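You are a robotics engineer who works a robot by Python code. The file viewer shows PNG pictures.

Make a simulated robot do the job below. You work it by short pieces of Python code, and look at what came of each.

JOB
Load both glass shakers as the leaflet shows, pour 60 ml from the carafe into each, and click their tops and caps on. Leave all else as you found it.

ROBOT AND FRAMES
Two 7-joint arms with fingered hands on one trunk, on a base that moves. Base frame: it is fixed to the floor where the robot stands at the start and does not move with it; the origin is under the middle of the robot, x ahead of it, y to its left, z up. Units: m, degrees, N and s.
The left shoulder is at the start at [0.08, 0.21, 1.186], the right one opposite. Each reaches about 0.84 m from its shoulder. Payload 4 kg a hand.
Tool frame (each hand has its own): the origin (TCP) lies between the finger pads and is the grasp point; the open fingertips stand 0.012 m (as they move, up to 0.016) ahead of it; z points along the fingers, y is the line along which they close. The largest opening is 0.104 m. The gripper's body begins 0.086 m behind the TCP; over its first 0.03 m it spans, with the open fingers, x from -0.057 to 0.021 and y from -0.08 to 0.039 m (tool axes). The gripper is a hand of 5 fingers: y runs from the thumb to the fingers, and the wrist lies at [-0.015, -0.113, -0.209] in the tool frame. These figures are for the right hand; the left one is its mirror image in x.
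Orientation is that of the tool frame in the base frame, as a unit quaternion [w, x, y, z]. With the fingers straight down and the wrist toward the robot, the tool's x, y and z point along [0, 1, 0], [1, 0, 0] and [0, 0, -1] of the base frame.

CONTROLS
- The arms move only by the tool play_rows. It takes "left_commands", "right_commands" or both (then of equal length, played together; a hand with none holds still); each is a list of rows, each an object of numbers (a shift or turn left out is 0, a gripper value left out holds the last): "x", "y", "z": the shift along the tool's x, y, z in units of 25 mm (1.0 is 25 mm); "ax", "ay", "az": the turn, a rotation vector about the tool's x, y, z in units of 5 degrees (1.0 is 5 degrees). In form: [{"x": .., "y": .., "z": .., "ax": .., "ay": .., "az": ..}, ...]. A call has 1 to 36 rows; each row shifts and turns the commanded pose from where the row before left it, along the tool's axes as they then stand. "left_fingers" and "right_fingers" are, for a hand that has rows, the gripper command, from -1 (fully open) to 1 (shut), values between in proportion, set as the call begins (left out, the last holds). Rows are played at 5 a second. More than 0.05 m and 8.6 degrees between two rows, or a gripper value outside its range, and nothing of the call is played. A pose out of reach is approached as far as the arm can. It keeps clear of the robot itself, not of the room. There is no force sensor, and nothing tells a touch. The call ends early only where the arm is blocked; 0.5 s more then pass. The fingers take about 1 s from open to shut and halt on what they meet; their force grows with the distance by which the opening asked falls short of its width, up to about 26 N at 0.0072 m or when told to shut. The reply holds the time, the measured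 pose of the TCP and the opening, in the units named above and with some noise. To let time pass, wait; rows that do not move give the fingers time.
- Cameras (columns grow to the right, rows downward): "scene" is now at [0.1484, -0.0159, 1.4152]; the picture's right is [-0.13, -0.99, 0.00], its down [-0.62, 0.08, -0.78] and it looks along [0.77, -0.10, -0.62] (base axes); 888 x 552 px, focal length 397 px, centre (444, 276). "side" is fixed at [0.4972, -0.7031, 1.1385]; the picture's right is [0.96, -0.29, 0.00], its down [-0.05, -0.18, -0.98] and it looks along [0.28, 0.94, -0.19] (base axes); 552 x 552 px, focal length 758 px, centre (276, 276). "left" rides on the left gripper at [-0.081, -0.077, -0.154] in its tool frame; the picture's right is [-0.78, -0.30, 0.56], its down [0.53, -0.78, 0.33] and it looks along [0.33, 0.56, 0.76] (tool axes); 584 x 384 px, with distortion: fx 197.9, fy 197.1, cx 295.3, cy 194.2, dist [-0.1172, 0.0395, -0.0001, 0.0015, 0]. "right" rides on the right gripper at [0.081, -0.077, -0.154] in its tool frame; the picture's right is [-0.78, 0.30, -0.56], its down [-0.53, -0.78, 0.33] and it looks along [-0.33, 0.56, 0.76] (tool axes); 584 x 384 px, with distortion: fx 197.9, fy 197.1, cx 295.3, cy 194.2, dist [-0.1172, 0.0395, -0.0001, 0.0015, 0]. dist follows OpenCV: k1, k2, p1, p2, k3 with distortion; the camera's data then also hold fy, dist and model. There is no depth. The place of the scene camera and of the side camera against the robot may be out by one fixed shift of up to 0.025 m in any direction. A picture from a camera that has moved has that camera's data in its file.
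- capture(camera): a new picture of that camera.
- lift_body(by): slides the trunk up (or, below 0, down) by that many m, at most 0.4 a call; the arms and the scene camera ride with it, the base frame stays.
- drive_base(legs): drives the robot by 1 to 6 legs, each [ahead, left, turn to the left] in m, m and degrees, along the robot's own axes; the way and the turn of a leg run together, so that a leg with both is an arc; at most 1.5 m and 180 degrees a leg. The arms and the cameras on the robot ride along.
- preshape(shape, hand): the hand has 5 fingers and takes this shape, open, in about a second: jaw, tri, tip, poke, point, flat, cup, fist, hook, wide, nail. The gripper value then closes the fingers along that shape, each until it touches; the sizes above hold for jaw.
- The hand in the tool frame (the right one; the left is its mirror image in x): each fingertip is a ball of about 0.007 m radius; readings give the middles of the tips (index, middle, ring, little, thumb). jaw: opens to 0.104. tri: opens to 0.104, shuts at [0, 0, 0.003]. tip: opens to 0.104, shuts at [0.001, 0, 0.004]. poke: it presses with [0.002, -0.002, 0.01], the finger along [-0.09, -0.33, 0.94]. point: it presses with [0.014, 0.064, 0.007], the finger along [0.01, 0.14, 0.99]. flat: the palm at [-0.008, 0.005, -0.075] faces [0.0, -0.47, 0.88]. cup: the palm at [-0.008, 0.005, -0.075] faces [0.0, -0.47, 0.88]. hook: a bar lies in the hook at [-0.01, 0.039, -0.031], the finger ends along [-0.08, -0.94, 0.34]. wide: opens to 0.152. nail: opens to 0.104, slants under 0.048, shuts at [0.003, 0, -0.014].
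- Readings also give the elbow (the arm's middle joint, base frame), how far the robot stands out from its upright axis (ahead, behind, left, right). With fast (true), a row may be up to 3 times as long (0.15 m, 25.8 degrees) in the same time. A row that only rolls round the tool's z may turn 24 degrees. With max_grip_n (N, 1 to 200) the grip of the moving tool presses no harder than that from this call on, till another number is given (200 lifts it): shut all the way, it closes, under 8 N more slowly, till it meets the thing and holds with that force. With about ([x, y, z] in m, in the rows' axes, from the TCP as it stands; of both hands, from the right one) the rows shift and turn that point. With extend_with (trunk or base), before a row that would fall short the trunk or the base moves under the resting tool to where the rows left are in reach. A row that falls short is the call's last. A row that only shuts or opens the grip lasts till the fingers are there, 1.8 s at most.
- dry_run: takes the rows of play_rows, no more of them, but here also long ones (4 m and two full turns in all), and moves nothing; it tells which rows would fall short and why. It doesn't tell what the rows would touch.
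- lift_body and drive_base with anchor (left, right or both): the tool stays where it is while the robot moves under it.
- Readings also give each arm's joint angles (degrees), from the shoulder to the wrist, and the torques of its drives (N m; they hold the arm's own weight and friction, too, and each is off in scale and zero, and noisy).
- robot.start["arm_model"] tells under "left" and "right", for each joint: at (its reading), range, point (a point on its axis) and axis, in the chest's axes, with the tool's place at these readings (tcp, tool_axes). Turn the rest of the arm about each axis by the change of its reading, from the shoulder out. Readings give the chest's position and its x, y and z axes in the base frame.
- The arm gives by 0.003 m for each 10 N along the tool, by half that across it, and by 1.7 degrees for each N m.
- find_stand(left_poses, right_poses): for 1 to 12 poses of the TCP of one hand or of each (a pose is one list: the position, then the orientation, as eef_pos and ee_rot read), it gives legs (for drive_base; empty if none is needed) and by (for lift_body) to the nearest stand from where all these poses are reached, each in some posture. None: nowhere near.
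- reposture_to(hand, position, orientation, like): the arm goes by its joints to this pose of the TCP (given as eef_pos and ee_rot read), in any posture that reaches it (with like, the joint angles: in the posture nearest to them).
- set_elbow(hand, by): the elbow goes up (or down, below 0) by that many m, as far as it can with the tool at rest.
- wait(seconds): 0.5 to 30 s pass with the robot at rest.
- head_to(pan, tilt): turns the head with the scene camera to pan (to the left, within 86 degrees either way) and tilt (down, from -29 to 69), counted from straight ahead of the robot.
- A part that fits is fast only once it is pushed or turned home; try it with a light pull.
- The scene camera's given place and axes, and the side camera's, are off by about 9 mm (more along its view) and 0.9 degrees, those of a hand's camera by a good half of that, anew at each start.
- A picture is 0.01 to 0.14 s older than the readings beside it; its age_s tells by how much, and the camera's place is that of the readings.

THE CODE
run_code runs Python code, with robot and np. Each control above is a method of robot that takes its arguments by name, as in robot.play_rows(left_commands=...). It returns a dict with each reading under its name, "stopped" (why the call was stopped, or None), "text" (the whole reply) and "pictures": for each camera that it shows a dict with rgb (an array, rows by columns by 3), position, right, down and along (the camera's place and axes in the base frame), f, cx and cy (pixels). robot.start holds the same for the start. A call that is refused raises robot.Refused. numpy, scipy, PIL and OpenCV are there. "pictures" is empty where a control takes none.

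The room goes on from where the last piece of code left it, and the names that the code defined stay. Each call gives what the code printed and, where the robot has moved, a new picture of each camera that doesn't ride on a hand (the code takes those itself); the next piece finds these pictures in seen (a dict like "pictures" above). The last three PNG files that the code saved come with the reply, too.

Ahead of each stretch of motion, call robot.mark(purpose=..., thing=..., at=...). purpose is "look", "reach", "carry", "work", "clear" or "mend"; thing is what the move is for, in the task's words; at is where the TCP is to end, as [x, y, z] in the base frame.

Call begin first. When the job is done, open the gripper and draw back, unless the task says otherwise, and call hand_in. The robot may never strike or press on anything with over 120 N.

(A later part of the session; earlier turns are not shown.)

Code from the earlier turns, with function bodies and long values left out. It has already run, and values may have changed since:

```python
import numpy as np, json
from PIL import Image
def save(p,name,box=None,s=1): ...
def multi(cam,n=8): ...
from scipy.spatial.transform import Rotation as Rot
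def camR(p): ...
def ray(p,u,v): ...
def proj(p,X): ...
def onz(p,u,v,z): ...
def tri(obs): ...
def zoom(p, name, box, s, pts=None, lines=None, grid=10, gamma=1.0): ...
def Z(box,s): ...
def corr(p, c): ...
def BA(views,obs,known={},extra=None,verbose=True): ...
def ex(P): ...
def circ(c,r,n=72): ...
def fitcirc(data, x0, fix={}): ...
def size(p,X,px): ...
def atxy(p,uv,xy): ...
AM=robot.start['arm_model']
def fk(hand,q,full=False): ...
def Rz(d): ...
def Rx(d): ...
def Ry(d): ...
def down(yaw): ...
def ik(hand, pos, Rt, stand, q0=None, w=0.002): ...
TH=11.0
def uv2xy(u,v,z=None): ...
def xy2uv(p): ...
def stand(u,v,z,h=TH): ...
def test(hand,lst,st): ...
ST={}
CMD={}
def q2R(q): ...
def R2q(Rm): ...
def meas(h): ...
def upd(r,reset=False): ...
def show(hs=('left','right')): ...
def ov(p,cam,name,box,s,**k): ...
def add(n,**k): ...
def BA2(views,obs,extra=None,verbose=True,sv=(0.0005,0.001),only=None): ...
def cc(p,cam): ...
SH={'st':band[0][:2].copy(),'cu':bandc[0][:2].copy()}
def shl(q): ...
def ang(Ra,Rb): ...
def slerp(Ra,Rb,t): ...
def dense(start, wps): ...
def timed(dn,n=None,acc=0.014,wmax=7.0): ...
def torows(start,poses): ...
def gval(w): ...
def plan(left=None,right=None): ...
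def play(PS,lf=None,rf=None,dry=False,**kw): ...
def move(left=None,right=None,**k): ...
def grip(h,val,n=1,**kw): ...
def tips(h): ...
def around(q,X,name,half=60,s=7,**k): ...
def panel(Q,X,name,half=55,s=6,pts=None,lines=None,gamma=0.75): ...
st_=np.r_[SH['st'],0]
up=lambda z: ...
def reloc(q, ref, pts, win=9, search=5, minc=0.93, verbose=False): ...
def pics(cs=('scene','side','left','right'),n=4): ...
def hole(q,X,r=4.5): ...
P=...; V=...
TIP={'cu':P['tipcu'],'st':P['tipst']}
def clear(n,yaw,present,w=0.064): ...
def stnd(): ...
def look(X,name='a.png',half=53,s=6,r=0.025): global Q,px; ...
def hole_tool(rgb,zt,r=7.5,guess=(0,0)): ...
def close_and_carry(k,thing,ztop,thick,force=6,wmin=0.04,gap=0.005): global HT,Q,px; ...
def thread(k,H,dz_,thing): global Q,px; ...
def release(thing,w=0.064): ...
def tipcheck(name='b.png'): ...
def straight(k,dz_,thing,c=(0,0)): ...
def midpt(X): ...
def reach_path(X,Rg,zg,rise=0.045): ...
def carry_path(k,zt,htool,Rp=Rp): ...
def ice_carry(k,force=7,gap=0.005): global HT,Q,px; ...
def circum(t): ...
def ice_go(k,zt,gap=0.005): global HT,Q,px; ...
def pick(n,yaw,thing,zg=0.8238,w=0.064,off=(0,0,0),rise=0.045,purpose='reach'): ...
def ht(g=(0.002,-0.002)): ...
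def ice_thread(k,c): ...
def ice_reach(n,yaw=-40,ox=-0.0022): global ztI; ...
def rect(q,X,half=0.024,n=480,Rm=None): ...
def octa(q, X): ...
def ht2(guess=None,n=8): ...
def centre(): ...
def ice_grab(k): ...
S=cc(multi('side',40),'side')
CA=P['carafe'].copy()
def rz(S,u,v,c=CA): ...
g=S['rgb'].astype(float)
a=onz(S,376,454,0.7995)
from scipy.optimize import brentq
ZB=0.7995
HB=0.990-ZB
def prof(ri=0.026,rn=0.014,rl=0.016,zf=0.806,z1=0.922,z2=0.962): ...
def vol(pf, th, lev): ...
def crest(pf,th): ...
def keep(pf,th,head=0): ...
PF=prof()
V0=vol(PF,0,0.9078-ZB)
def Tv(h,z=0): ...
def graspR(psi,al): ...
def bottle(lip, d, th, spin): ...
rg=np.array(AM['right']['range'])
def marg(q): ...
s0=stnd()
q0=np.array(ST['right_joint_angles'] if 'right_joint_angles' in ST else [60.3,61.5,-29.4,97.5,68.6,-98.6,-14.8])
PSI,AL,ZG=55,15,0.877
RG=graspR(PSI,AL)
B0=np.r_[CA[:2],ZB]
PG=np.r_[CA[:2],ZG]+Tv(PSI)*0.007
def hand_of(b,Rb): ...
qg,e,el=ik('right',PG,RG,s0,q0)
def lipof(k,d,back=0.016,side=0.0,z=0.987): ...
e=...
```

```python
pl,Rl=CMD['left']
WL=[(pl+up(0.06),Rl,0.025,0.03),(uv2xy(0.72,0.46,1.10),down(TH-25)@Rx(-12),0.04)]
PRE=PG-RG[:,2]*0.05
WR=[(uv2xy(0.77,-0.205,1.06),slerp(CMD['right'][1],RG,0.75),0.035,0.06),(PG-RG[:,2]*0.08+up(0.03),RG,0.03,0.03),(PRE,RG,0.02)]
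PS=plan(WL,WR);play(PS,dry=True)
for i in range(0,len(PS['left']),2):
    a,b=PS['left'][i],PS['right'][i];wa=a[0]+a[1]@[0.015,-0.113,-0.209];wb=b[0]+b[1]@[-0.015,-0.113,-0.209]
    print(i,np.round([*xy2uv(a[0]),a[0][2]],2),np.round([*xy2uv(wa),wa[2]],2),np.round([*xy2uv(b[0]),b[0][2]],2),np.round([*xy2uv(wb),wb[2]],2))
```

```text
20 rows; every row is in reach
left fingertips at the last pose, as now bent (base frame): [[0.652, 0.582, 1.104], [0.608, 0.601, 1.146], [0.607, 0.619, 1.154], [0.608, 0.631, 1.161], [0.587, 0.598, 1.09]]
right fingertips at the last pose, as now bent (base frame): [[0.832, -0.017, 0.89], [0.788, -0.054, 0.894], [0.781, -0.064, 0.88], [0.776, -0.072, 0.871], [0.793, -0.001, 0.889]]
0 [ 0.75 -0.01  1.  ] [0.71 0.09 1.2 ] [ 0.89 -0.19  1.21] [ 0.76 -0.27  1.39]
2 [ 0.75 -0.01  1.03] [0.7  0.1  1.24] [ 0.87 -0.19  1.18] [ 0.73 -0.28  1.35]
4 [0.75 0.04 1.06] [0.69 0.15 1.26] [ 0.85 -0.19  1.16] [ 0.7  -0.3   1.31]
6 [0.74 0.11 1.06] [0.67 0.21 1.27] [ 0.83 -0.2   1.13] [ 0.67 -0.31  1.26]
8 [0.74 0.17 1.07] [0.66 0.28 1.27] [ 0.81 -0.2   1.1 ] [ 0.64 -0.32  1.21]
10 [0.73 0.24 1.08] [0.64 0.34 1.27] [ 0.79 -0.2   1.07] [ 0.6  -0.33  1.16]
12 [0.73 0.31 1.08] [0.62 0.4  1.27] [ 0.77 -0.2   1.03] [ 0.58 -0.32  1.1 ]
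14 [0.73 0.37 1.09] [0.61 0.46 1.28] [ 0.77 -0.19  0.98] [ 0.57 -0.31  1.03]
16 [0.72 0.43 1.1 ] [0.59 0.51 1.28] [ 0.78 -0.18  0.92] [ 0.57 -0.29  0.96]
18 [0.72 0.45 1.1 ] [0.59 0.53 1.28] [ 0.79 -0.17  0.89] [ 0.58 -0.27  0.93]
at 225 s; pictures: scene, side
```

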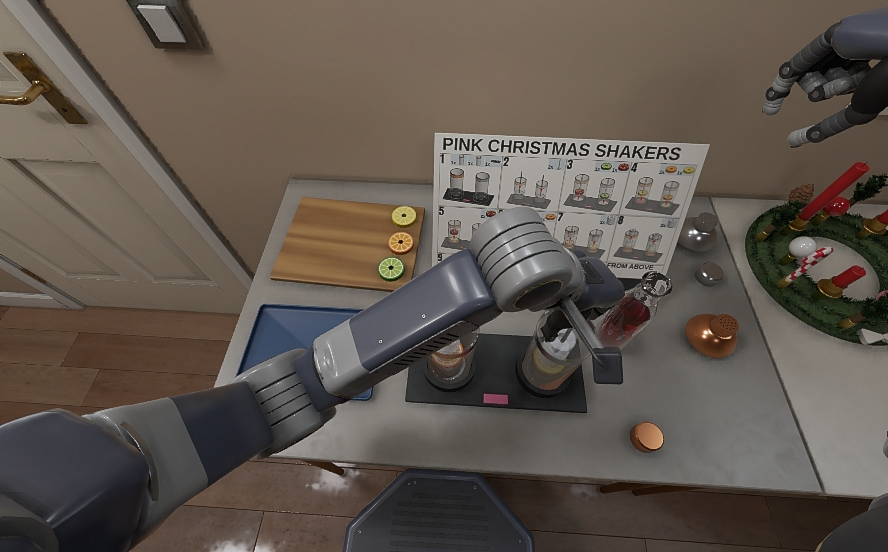

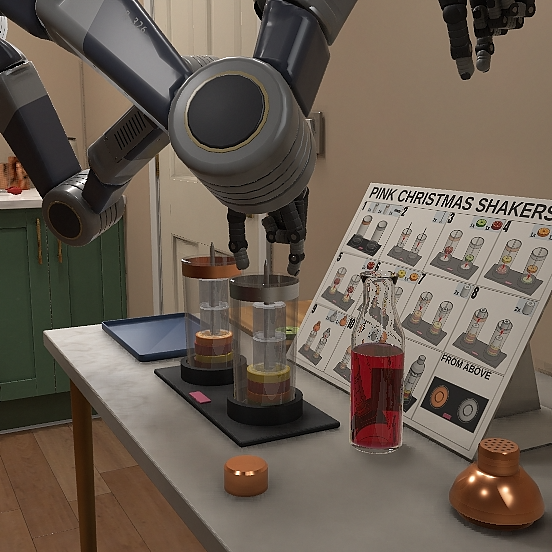

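```python
robot.mark(purpose='reach',thing='carafe',at=PG.tolist())
upd(robot.preshape(shape='jaw',hand='right'))
play(PS,rf=-1.0);show(['left','right'])
Q=pics(('scene','side','right'),6)
save(Q['right'],'a.png') if False else Image.fromarray(Q['right']['rgb']).resize((1168,768),Image.BICUBIC).save('a.png')
L=[circ(np.r_[CA[:2],z],r) for z,r in((0.990,0.0202),(0.9078,0.026),(0.803,0.029))]
px=panel(Q,np.r_[CA[:2],0.89],'b.png',half=110,s=3,lines=L,pts=tips('right'),gamma=.8)
```

```text
left pos [0.6194 0.5884 1.1001] uv [0.7203 0.4594] err mm [ 0.4 -0.5  0.1] deg [-0.13  0.07 -0.22] w 0.0545 
   q [76.6, 21.5, -23.5, 132.6, 66.5, -114.8, -28.5] elbow [0.481 0.464] 1.0104
right pos [ 0.8116 -0.0113  0.8896] uv [ 0.7945 -0.166 ] err mm [ 0.4 -0.7 -0.3] deg [-0.06  0.18  0.05] w 0.0972 
   q [79.7, -5.5, -13.7, 78.6, 79.2, -79.3, -24.1] elbow [ 0.459 -0.003] 0.9962
t 230.8 base [0.3565, 0.2347, 11.4] chest [0.3559, 0.2319, 1.2947]
b.png {'scene': (519, 204), 'side': (267, 255), 'right': (156, 123)} scale 3 tile 660
at 233 s; pictures: scene, side, a.png, b.png
```

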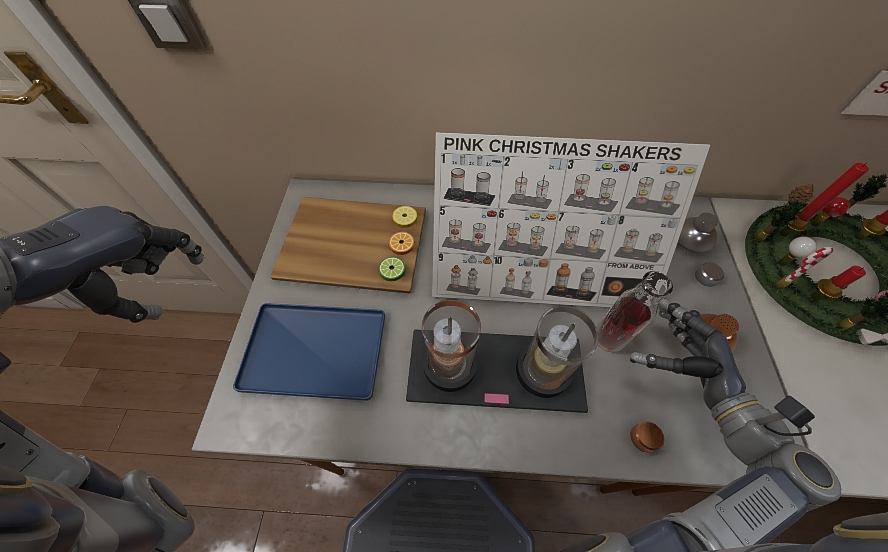

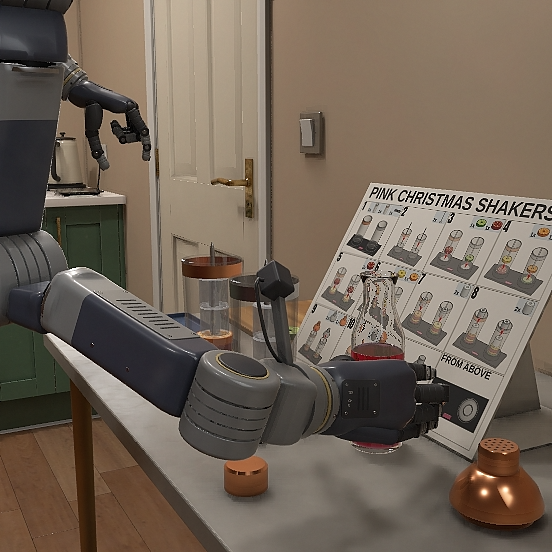

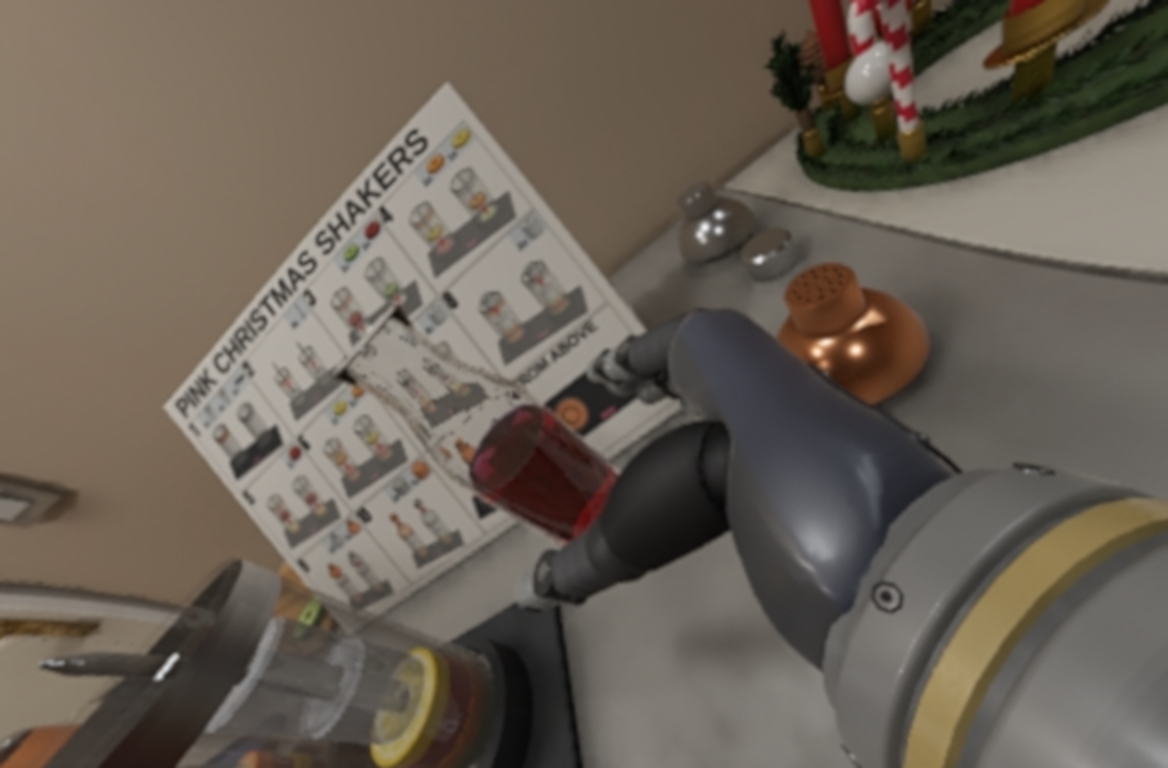

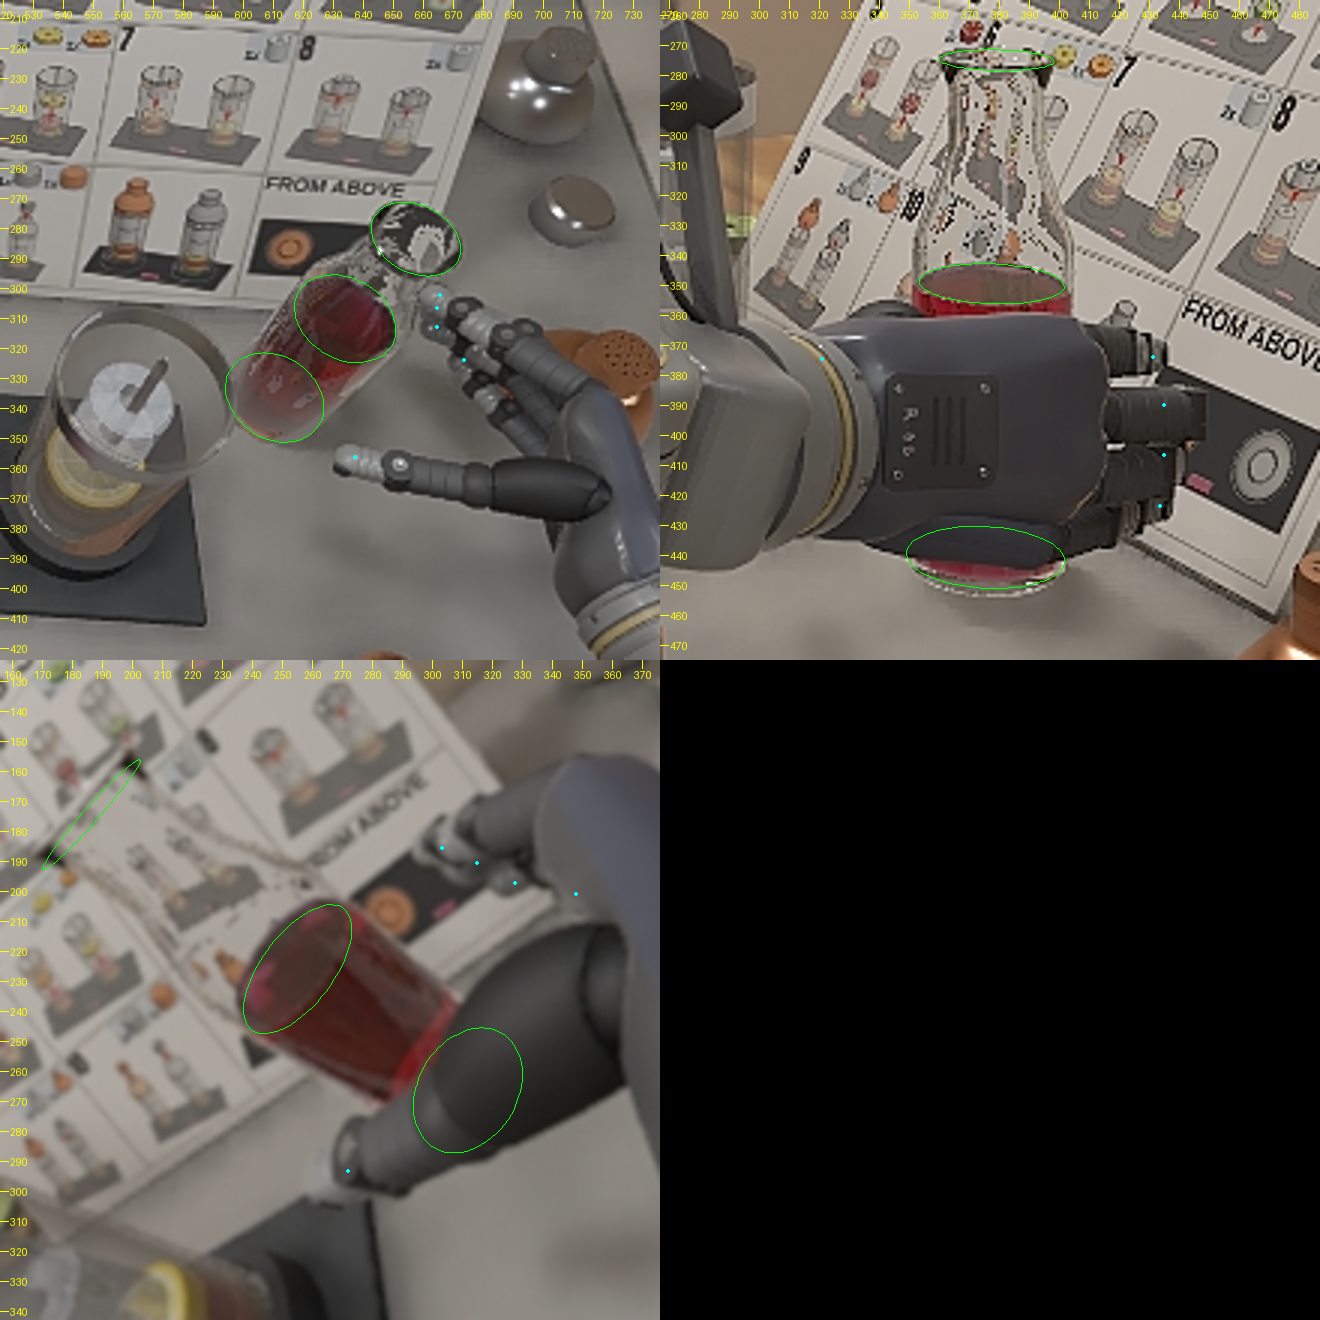

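```python
move(right=[(PG,RG,0.018)])
V['g_open']=pics(('side','right'),8)
grip('right',1.0,max_grip_n=200);show(['right']);print(ST['right_fingertips'])
Q=pics(('scene','side','right'),8);V['g_shut']=Q
px=panel(Q,np.r_[CA[:2],0.91],'b.png',half=100,s=3.3,lines=L,pts=tips('right'),gamma=.8)
```

```text
right pos [0.8307 0.0337 0.8782] uv [ 0.8219 -0.1254] err mm [-0.2  0.2  1.2] deg [-0.06  0.18  0.05] w 0.0559 
   q [76.1, -8.9, -18.2, 78.6, 80.9, -70.8, -26.2] elbow [0.453 0.012] 1.0001
t 240.1 base [0.3565, 0.2347, 11.4] chest [0.3558, 0.2323, 1.2947]
[[0.0058, 0.039, 0.0076], [-0.0106, 0.0362, 0.0037], [-0.0272, 0.0384, 0.0013], [-0.0425, 0.0413, -0.0115], [0.0015, -0.0248, 0.0021]]
b.png {'scene': (534, 209), 'side': (277, 247), 'right': (174, 111)} scale 3.3 tile 660
at 240 s; pictures: scene, side, b.png
```

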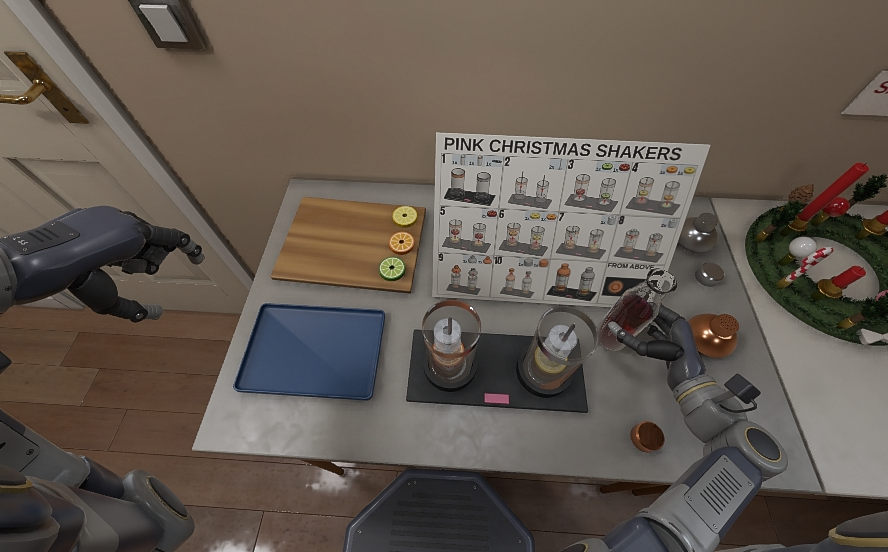

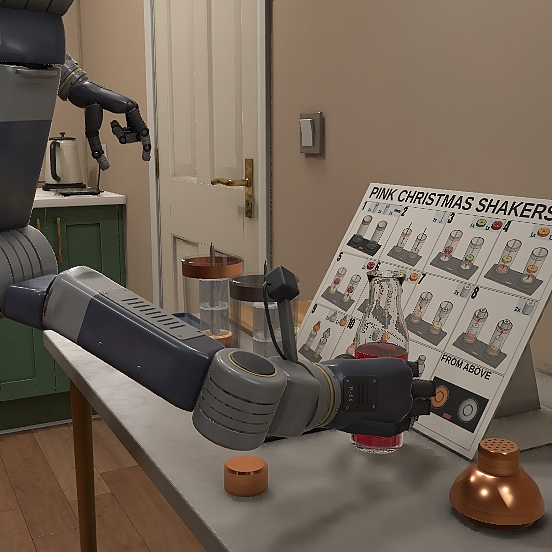

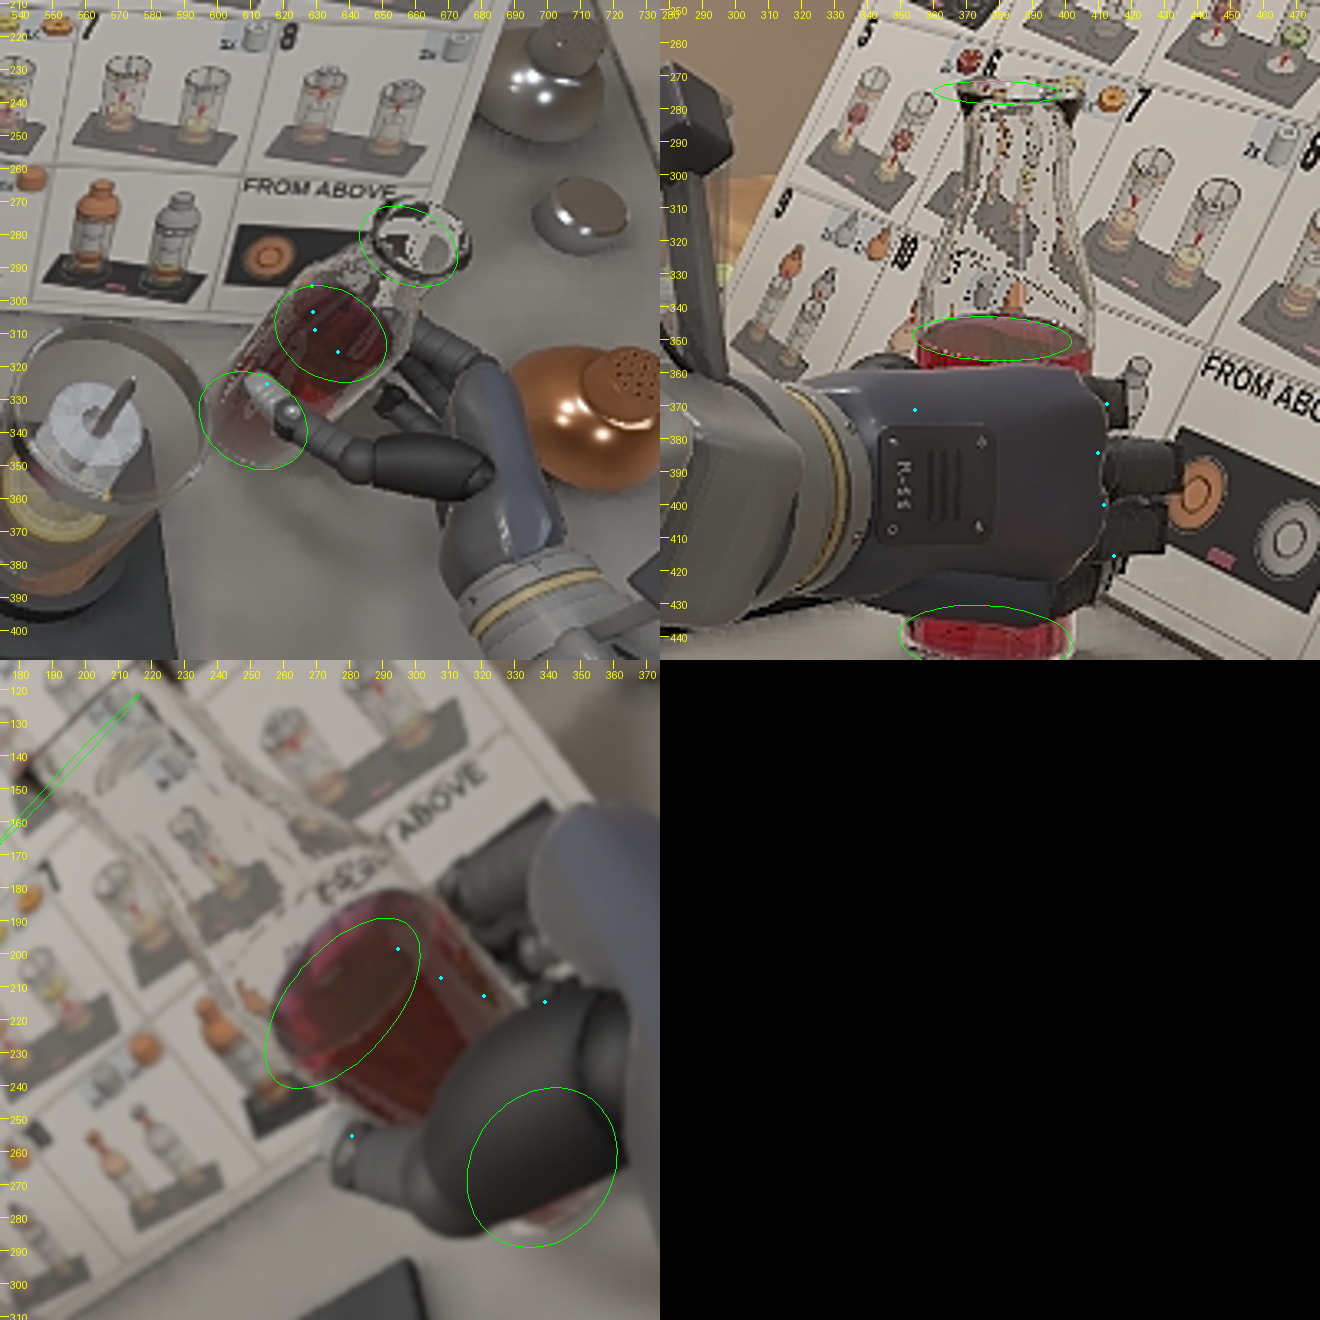

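```python
robot.mark(purpose='carry',thing='carafe',at=(PG+up(0.06)).tolist())
move(right=[(PG+up(0.06),RG,0.015)]);show(['right']);print(ST['right_fingertips'])
Q=pics(('scene','side','right'),12);V['lift']=Q
L2=[l+up(0.06) for l in L]
px=panel(Q,np.r_[CA[:2],0.965],'b.png',half=110,s=3,lines=L2,gamma=.8)
zoom(Q['side'],'a.png',(335,200,435,410),6,gamma=.9)
zoom(Q['right'],'c.png',(160,90,380,310),5.5,gamma=.75)
```

```text
right pos [0.8307 0.0322 0.9369] uv [ 0.8216 -0.1269] err mm [-0.2 -1.3 -0.1] deg [0.01 0.23 0.1 ] w 0.0552 
   q [78.6, -11.2, -20.1, 91.7, 76.1, -73.5, -14.8] elbow [0.449 0.022] 1.003
t 241.7 base [0.3565, 0.2347, 11.4] chest [0.3564, 0.232, 1.295]
[[0.0045, 0.0396, 0.0057], [-0.0106, 0.0362, 0.0037], [-0.0284, 0.0393, 0.0015], [-0.0425, 0.0413, -0.0115], [0.0003, -0.0235, 0.0017]]
b.png {'scene': (539, 182), 'side': (268, 187), 'right': (167, 105)} scale 3 tile 660
at 242 s; pictures: scene, side, b.png, a.png, c.png
```

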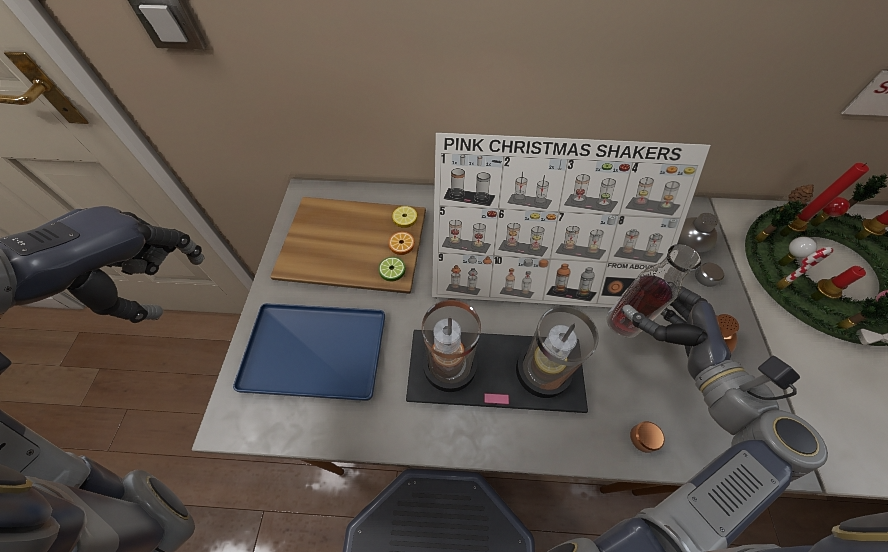

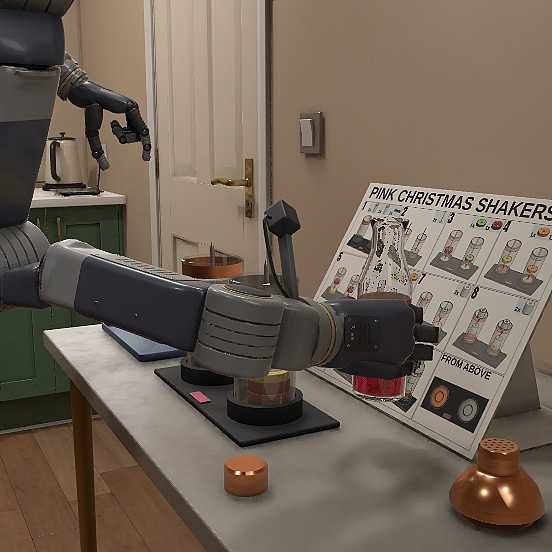

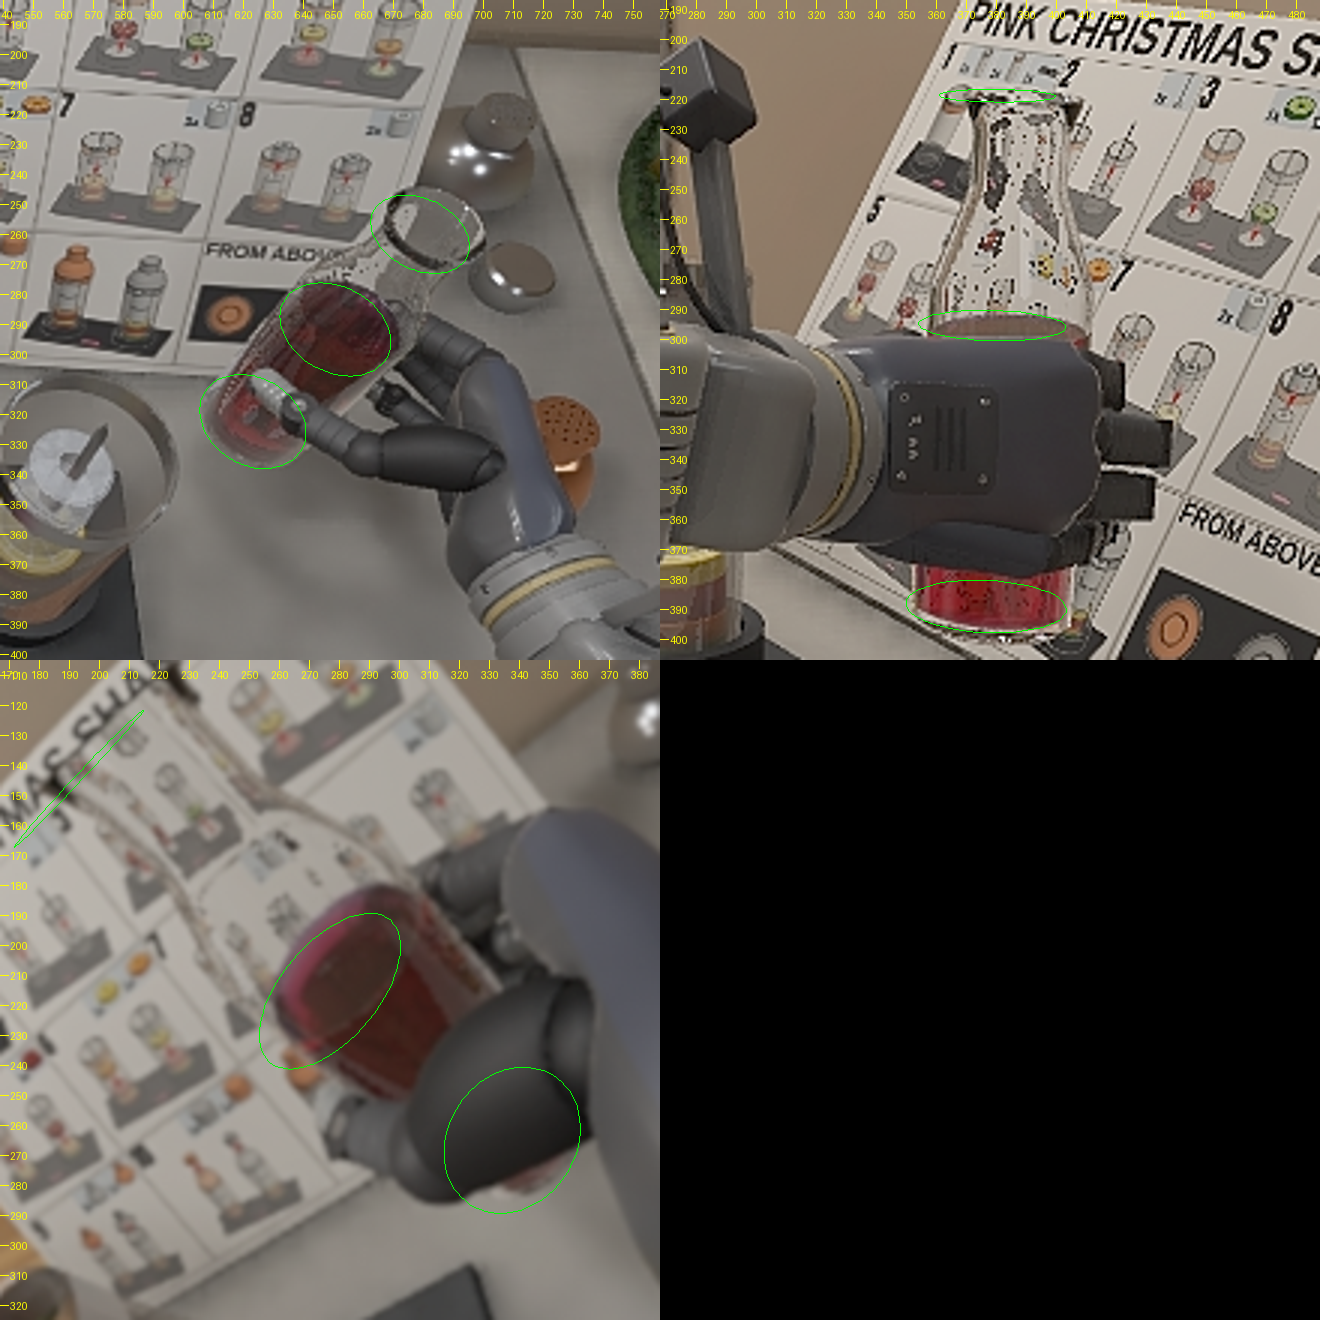

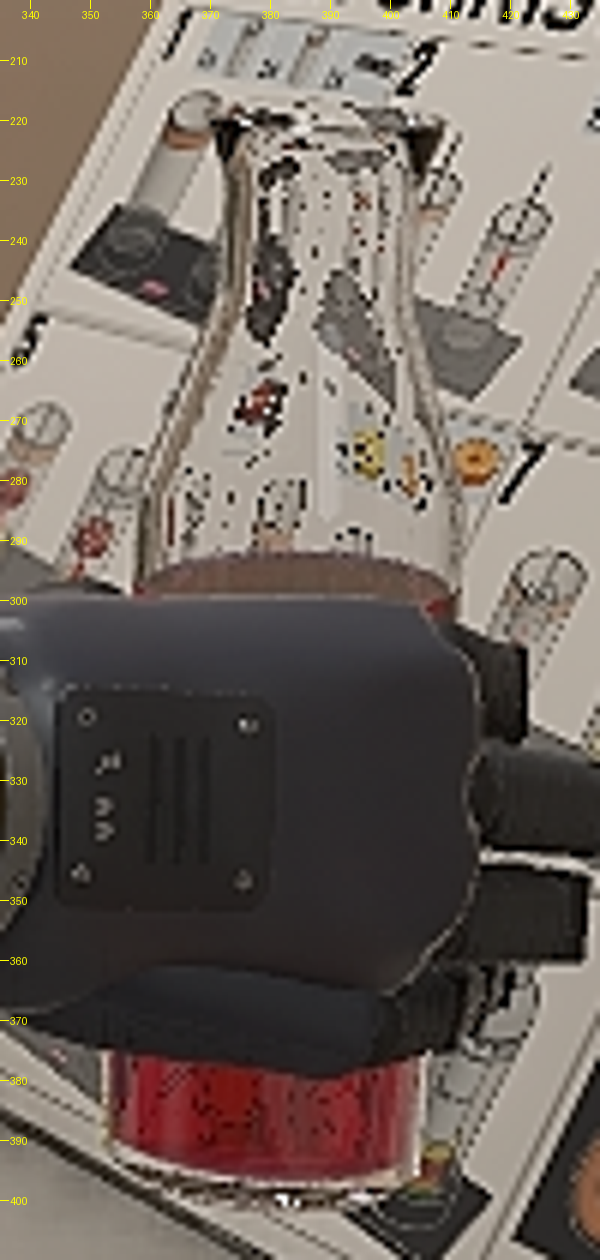

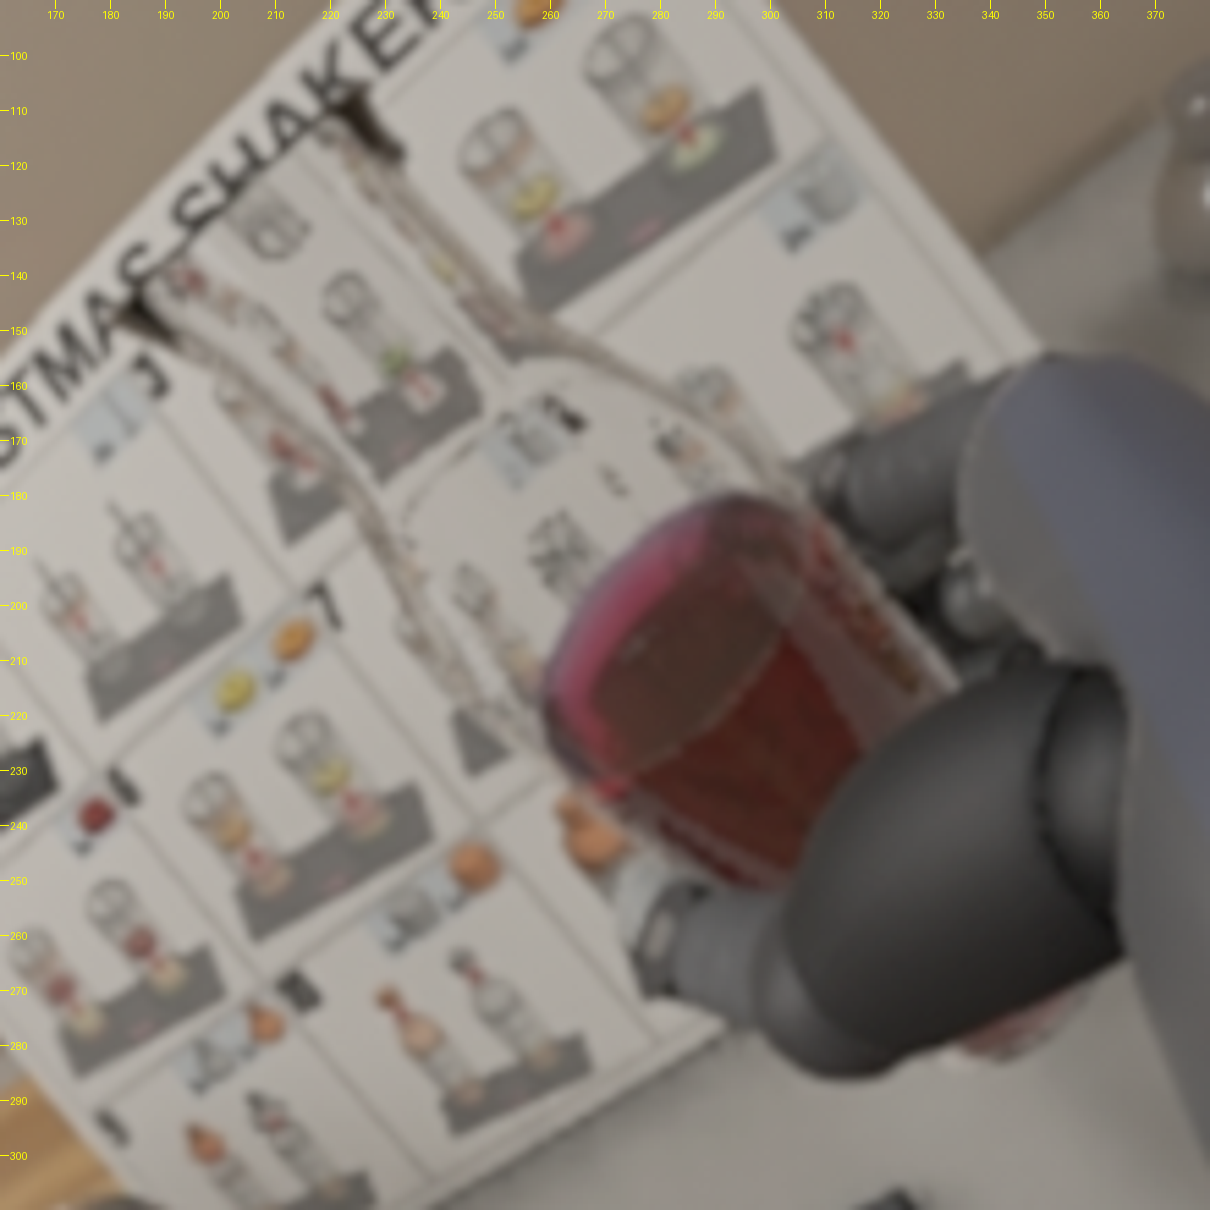

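```python
M,res=tri([(Q['scene'],683.7,257.7),(Q['side'],389.6,220.2),(Q['right'],203.3,126)]);print(M,res,M-CA-up(0.06))
Bc,res=tri([(Q['scene'],624.3,322.3),(Q['side'],379.2,390.5)]);print(Bc,res,Bc-np.r_[CA[:2],0.863])
def setpose(M,ax):
    global MT,AT
    p,Rm=CMD['right'];MT=Rm.T@(M-p);AT=Rm.T@(ax/np.linalg.norm(ax));print('mouth in tool',MT,'axis',AT)
setpose(M,M-Bc)
def bcirc(M,ax,s,r,n=48):
    a=np.cross(ax,[0.3,0.2,1.0] if abs(ax[2])<.9 else [1,0,0]);a/=np.linalg.norm(a);b=np.cross(ax,a);t=np.linspace(0,2*np.pi,n+1)[:,None]
    return M-ax*s+r*(np.cos(t)*a+np.sin(t)*b)
def bnow(pose=None):
    p,Rm=pose or CMD['right'];return p+Rm@MT,Rm@AT
OUT=[(0,0.0202),(0.009,0.0171),(0.026,0.017),(0.035,0.018),(0.045,0.0212),(0.055,0.025),(0.063,0.028),(0.072,0.029),(0.187,0.029)]
def blines(pose=None):
    M,ax=bnow(pose);return [bcirc(M,ax,s,r) for s,r in(OUT[0],OUT[2],OUT[7],OUT[8])]
px=panel(Q,np.r_[CA[:2],0.975],'b.png',half=110,s=3,lines=blines(),gamma=.8)
SPIN=15
def pourpose(lip,d,th,spin=None):
    spin=SPIN if spin is None else spin
    ax=Tv(d)*np.sin(np.radians(th))+up(np.cos(np.radians(th)));lo=Tv(d)*np.cos(np.radians(th))-up(np.sin(np.radians(th)))
    lt=np.array([0,-np.sin(np.radians(spin)),np.cos(np.radians(spin))]);lt=lt-AT*(lt@AT);lt/=np.linalg.norm(lt)
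    Rm=np.c_[ax,lo,np.cross(ax,lo)]@np.c_[AT,lt,np.cross(AT,lt)].T
    return lip-lo*0.0202-Rm@MT,Rm
def cloud(pose):
    M,ax=bnow(pose);ss=np.linspace(0,0.19,40);B=np.vstack([bcirc(M,ax,s,np.interp(s,*zip(*OUT)),16) for s in ss])
    H=np.array([[x,y,z] for x in(-0.058,-0.02,0.024) for y,z in((0.05,0.014),(0.065,-0.02),(0.06,-0.06),(0.04,-0.1),(-0.08,-0.1))]+[[x,y,z] for x in(-0.012,0.012) for y,z in((-0.034,0.012),(-0.05,-0.02),(-0.06,-0.06))]+[[0.095,-0.09,-0.14],[0.095,-0.06,-0.14]])
    return B,pose[0]+H@pose[1].T
def dcyl(X,c,r,zt):
    a=np.linalg.norm(X[:,:2]-c[:2],axis=1)-r;b=X[:,2]-zt;return np.where((a>0)&(b>0),np.hypot(a,b),np.maximum(a,b)).min()
def clear(pose):
    o={}
    for nm,X in zip('bh',cloud(pose)):
        uvs=np.array([xy2uv(x) for x in X]);n=np.array([-0.26,0.157]);n/=np.linalg.norm(n)
        o[nm+'leaf']=((np.c_[uvs[:,0]-0.878,X[:,2]-0.80])@n).min();o[nm+'tab']=X[:,2].min()-0.807
        for k in('st','cu'):o[nm+k]=min(dcyl(X,SH[k],0.0415,0.972),dcyl(X,TIP[k],0.003,0.996))
    return o
def pathclear(ps):
    cs=[clear(p) for p in ps];return {k:round(min(c[k] for c in cs)*1000) for k in cs[0]}
DD={'st':130,'cu':140}
for k in DD:
    for th in(50,60,70,77,82,87):print(k,th,pathclear([pourpose(lipof(k,DD[k],0.018,0,0.988),DD[k],th)]))
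```

```text
[0.8349 0.0185 1.0504] [0.0026 0.0011 0.0034] [ 0.0068 -0.0086  0.0003]
[0.8296 0.0246 0.8616] [0.0005 0.0005] [ 0.0016 -0.0025 -0.0014]
mouth in tool [ 0.1064  0.0097 -0.041 ] axis [ 0.9604  0.0386 -0.276 ]
b.png {'scene': (542, 179), 'side': (268, 178), 'right': (159, 98)} scale 3 tile 660
st 50 {'bleaf': 40, 'btab': 52, 'bst': 1, 'bcu': 130, 'hleaf': 42, 'htab': 90, 'hst': 55, 'hcu': 178}
st 60 {'bleaf': 46, 'btab': 78, 'bst': 5, 'bcu': 129, 'hleaf': 49, 'htab': 110, 'hst': 67, 'hcu': 187}
st 70 {'bleaf': 55, 'btab': 108, 'bst': 10, 'bcu': 128, 'hleaf': 59, 'htab': 130, 'hst': 76, 'hcu': 193}
st 77 {'bleaf': 64, 'btab': 130, 'bst': 13, 'bcu': 128, 'hleaf': 68, 'htab': 143, 'hst': 78, 'hcu': 196}
st 82 {'bleaf': 71, 'btab': 146, 'bst': 13, 'bcu': 127, 'hleaf': 76, 'htab': 152, 'hst': 80, 'hcu': 195}
st 87 {'bleaf': 78, 'btab': 162, 'bst': 13, 'bcu': 126, 'hleaf': 84, 'htab': 161, 'hst': 81, 'hcu': 195}
cu 50 {'bleaf': 24, 'btab': 52, 'bst': 53, 'bcu': 1, 'hleaf': 29, 'htab': 90, 'hst': 8, 'hcu': 55}
cu 60 {'bleaf': 28, 'btab': 78, 'bst': 53, 'bcu': 5, 'hleaf': 34, 'htab': 110, 'hst': 15, 'hcu': 67}
cu 70 {'bleaf': 36, 'btab': 108, 'bst': 53, 'bcu': 10, 'hleaf': 43, 'htab': 130, 'hst': 28, 'hcu': 76}
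cu 77 {'bleaf': 44, 'btab': 130, 'bst': 55, 'bcu': 13, 'hleaf': 52, 'htab': 143, 'hst': 28, 'hcu': 78}
cu 82 {'bleaf': 50, 'btab': 146, 'bst': 57, 'bcu': 16, 'hleaf': 60, 'htab': 152, 'hst': 31, 'hcu': 80}
cu 87 {'bleaf': 58, 'btab': 162, 'bst': 59, 'bcu': 16, 'hleaf': 68, 'htab': 161, 'hst': 36, 'hcu': 81}
at 242 s; pictures: b.png
```

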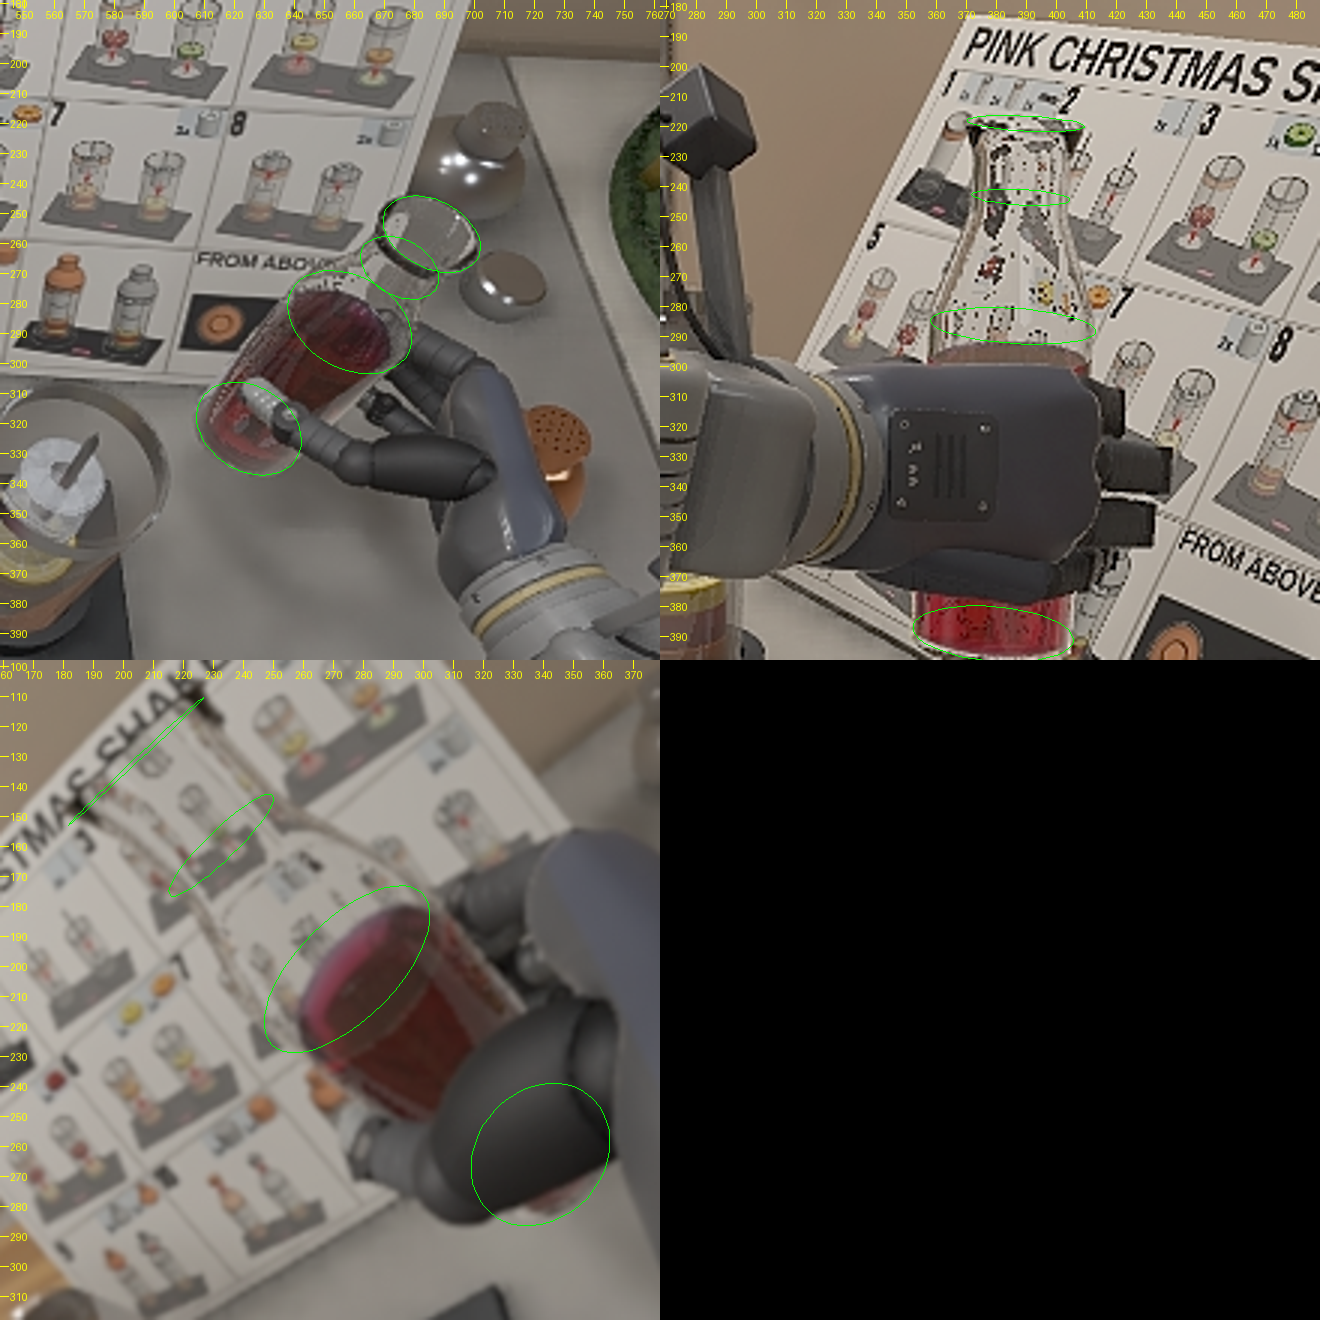

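```python
d=DD['st'];A=pourpose(lipof('st',d,0.020,0,1.000),d,62)
c=CMD['right'];mid=((c[0]+A[0])/2+up(0.012)-Tv(d)*0.01,slerp(c[1],A[1],0.5))
def timed2(W,wmax=4.5,acc=0.006):return {'right':timed(dense(CMD['right'],W),None,acc,wmax)}
PS=timed2([(*mid,0.035,0.15),(*A,0.035)]);print(pathclear(PS['right']))
full=PS['right']+[pourpose(lipof('st',d,0.018,0,0.988),d,t) for t in(67,72,77,82,86)]
r=play({'right':full},dry=True)
if 'every row is in reach' in r['text']:
    robot.mark(purpose='carry',thing='carafe',at=A[0].tolist())
    play(PS);show(['right'])
    Q=pics(('scene','side','right'),8);V['p62']=Q
    px=panel(Q,bnow()[0]-bnow()[1]*0.06,'b.png',half=130,s=2.6,lines=blines()+[circ(st_+up(0.972),0.0405)],gamma=.8)
```

```text
{'bleaf': 52, 'btab': 53, 'bst': 15, 'bcu': 133, 'hleaf': 53, 'htab': 71, 'hst': 65, 'hcu': 190}
34 rows; every row is in reach
right fingertips at the last pose, as now bent (base frame): [[0.854, 0.085, 0.993], [0.864, 0.073, 0.998], [0.877, 0.063, 1.004], [0.885, 0.054, 1.02], [0.819, 0.033, 0.981]]
right pos [0.8274 0.0555 0.9543] uv [ 0.8228 -0.1034] err mm [ 0.4 -1.9 -0.3] deg [-0.24 -0.17 -0.2 ] w 0.0542 
   q [67.0, 13.8, -34.1, 99.0, 59.0, -92.8, -51.5] elbow [ 0.485 -0.106] 0.9979
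t 248.0 base [0.3565, 0.2347, 11.4] chest [0.3566, 0.232, 1.2961]
b.png {'scene': (483, 164), 'side': (201, 137), 'right': (135, 55)} scale 2.6 tile 676
at 248 s; pictures: scene, side, b.png
```

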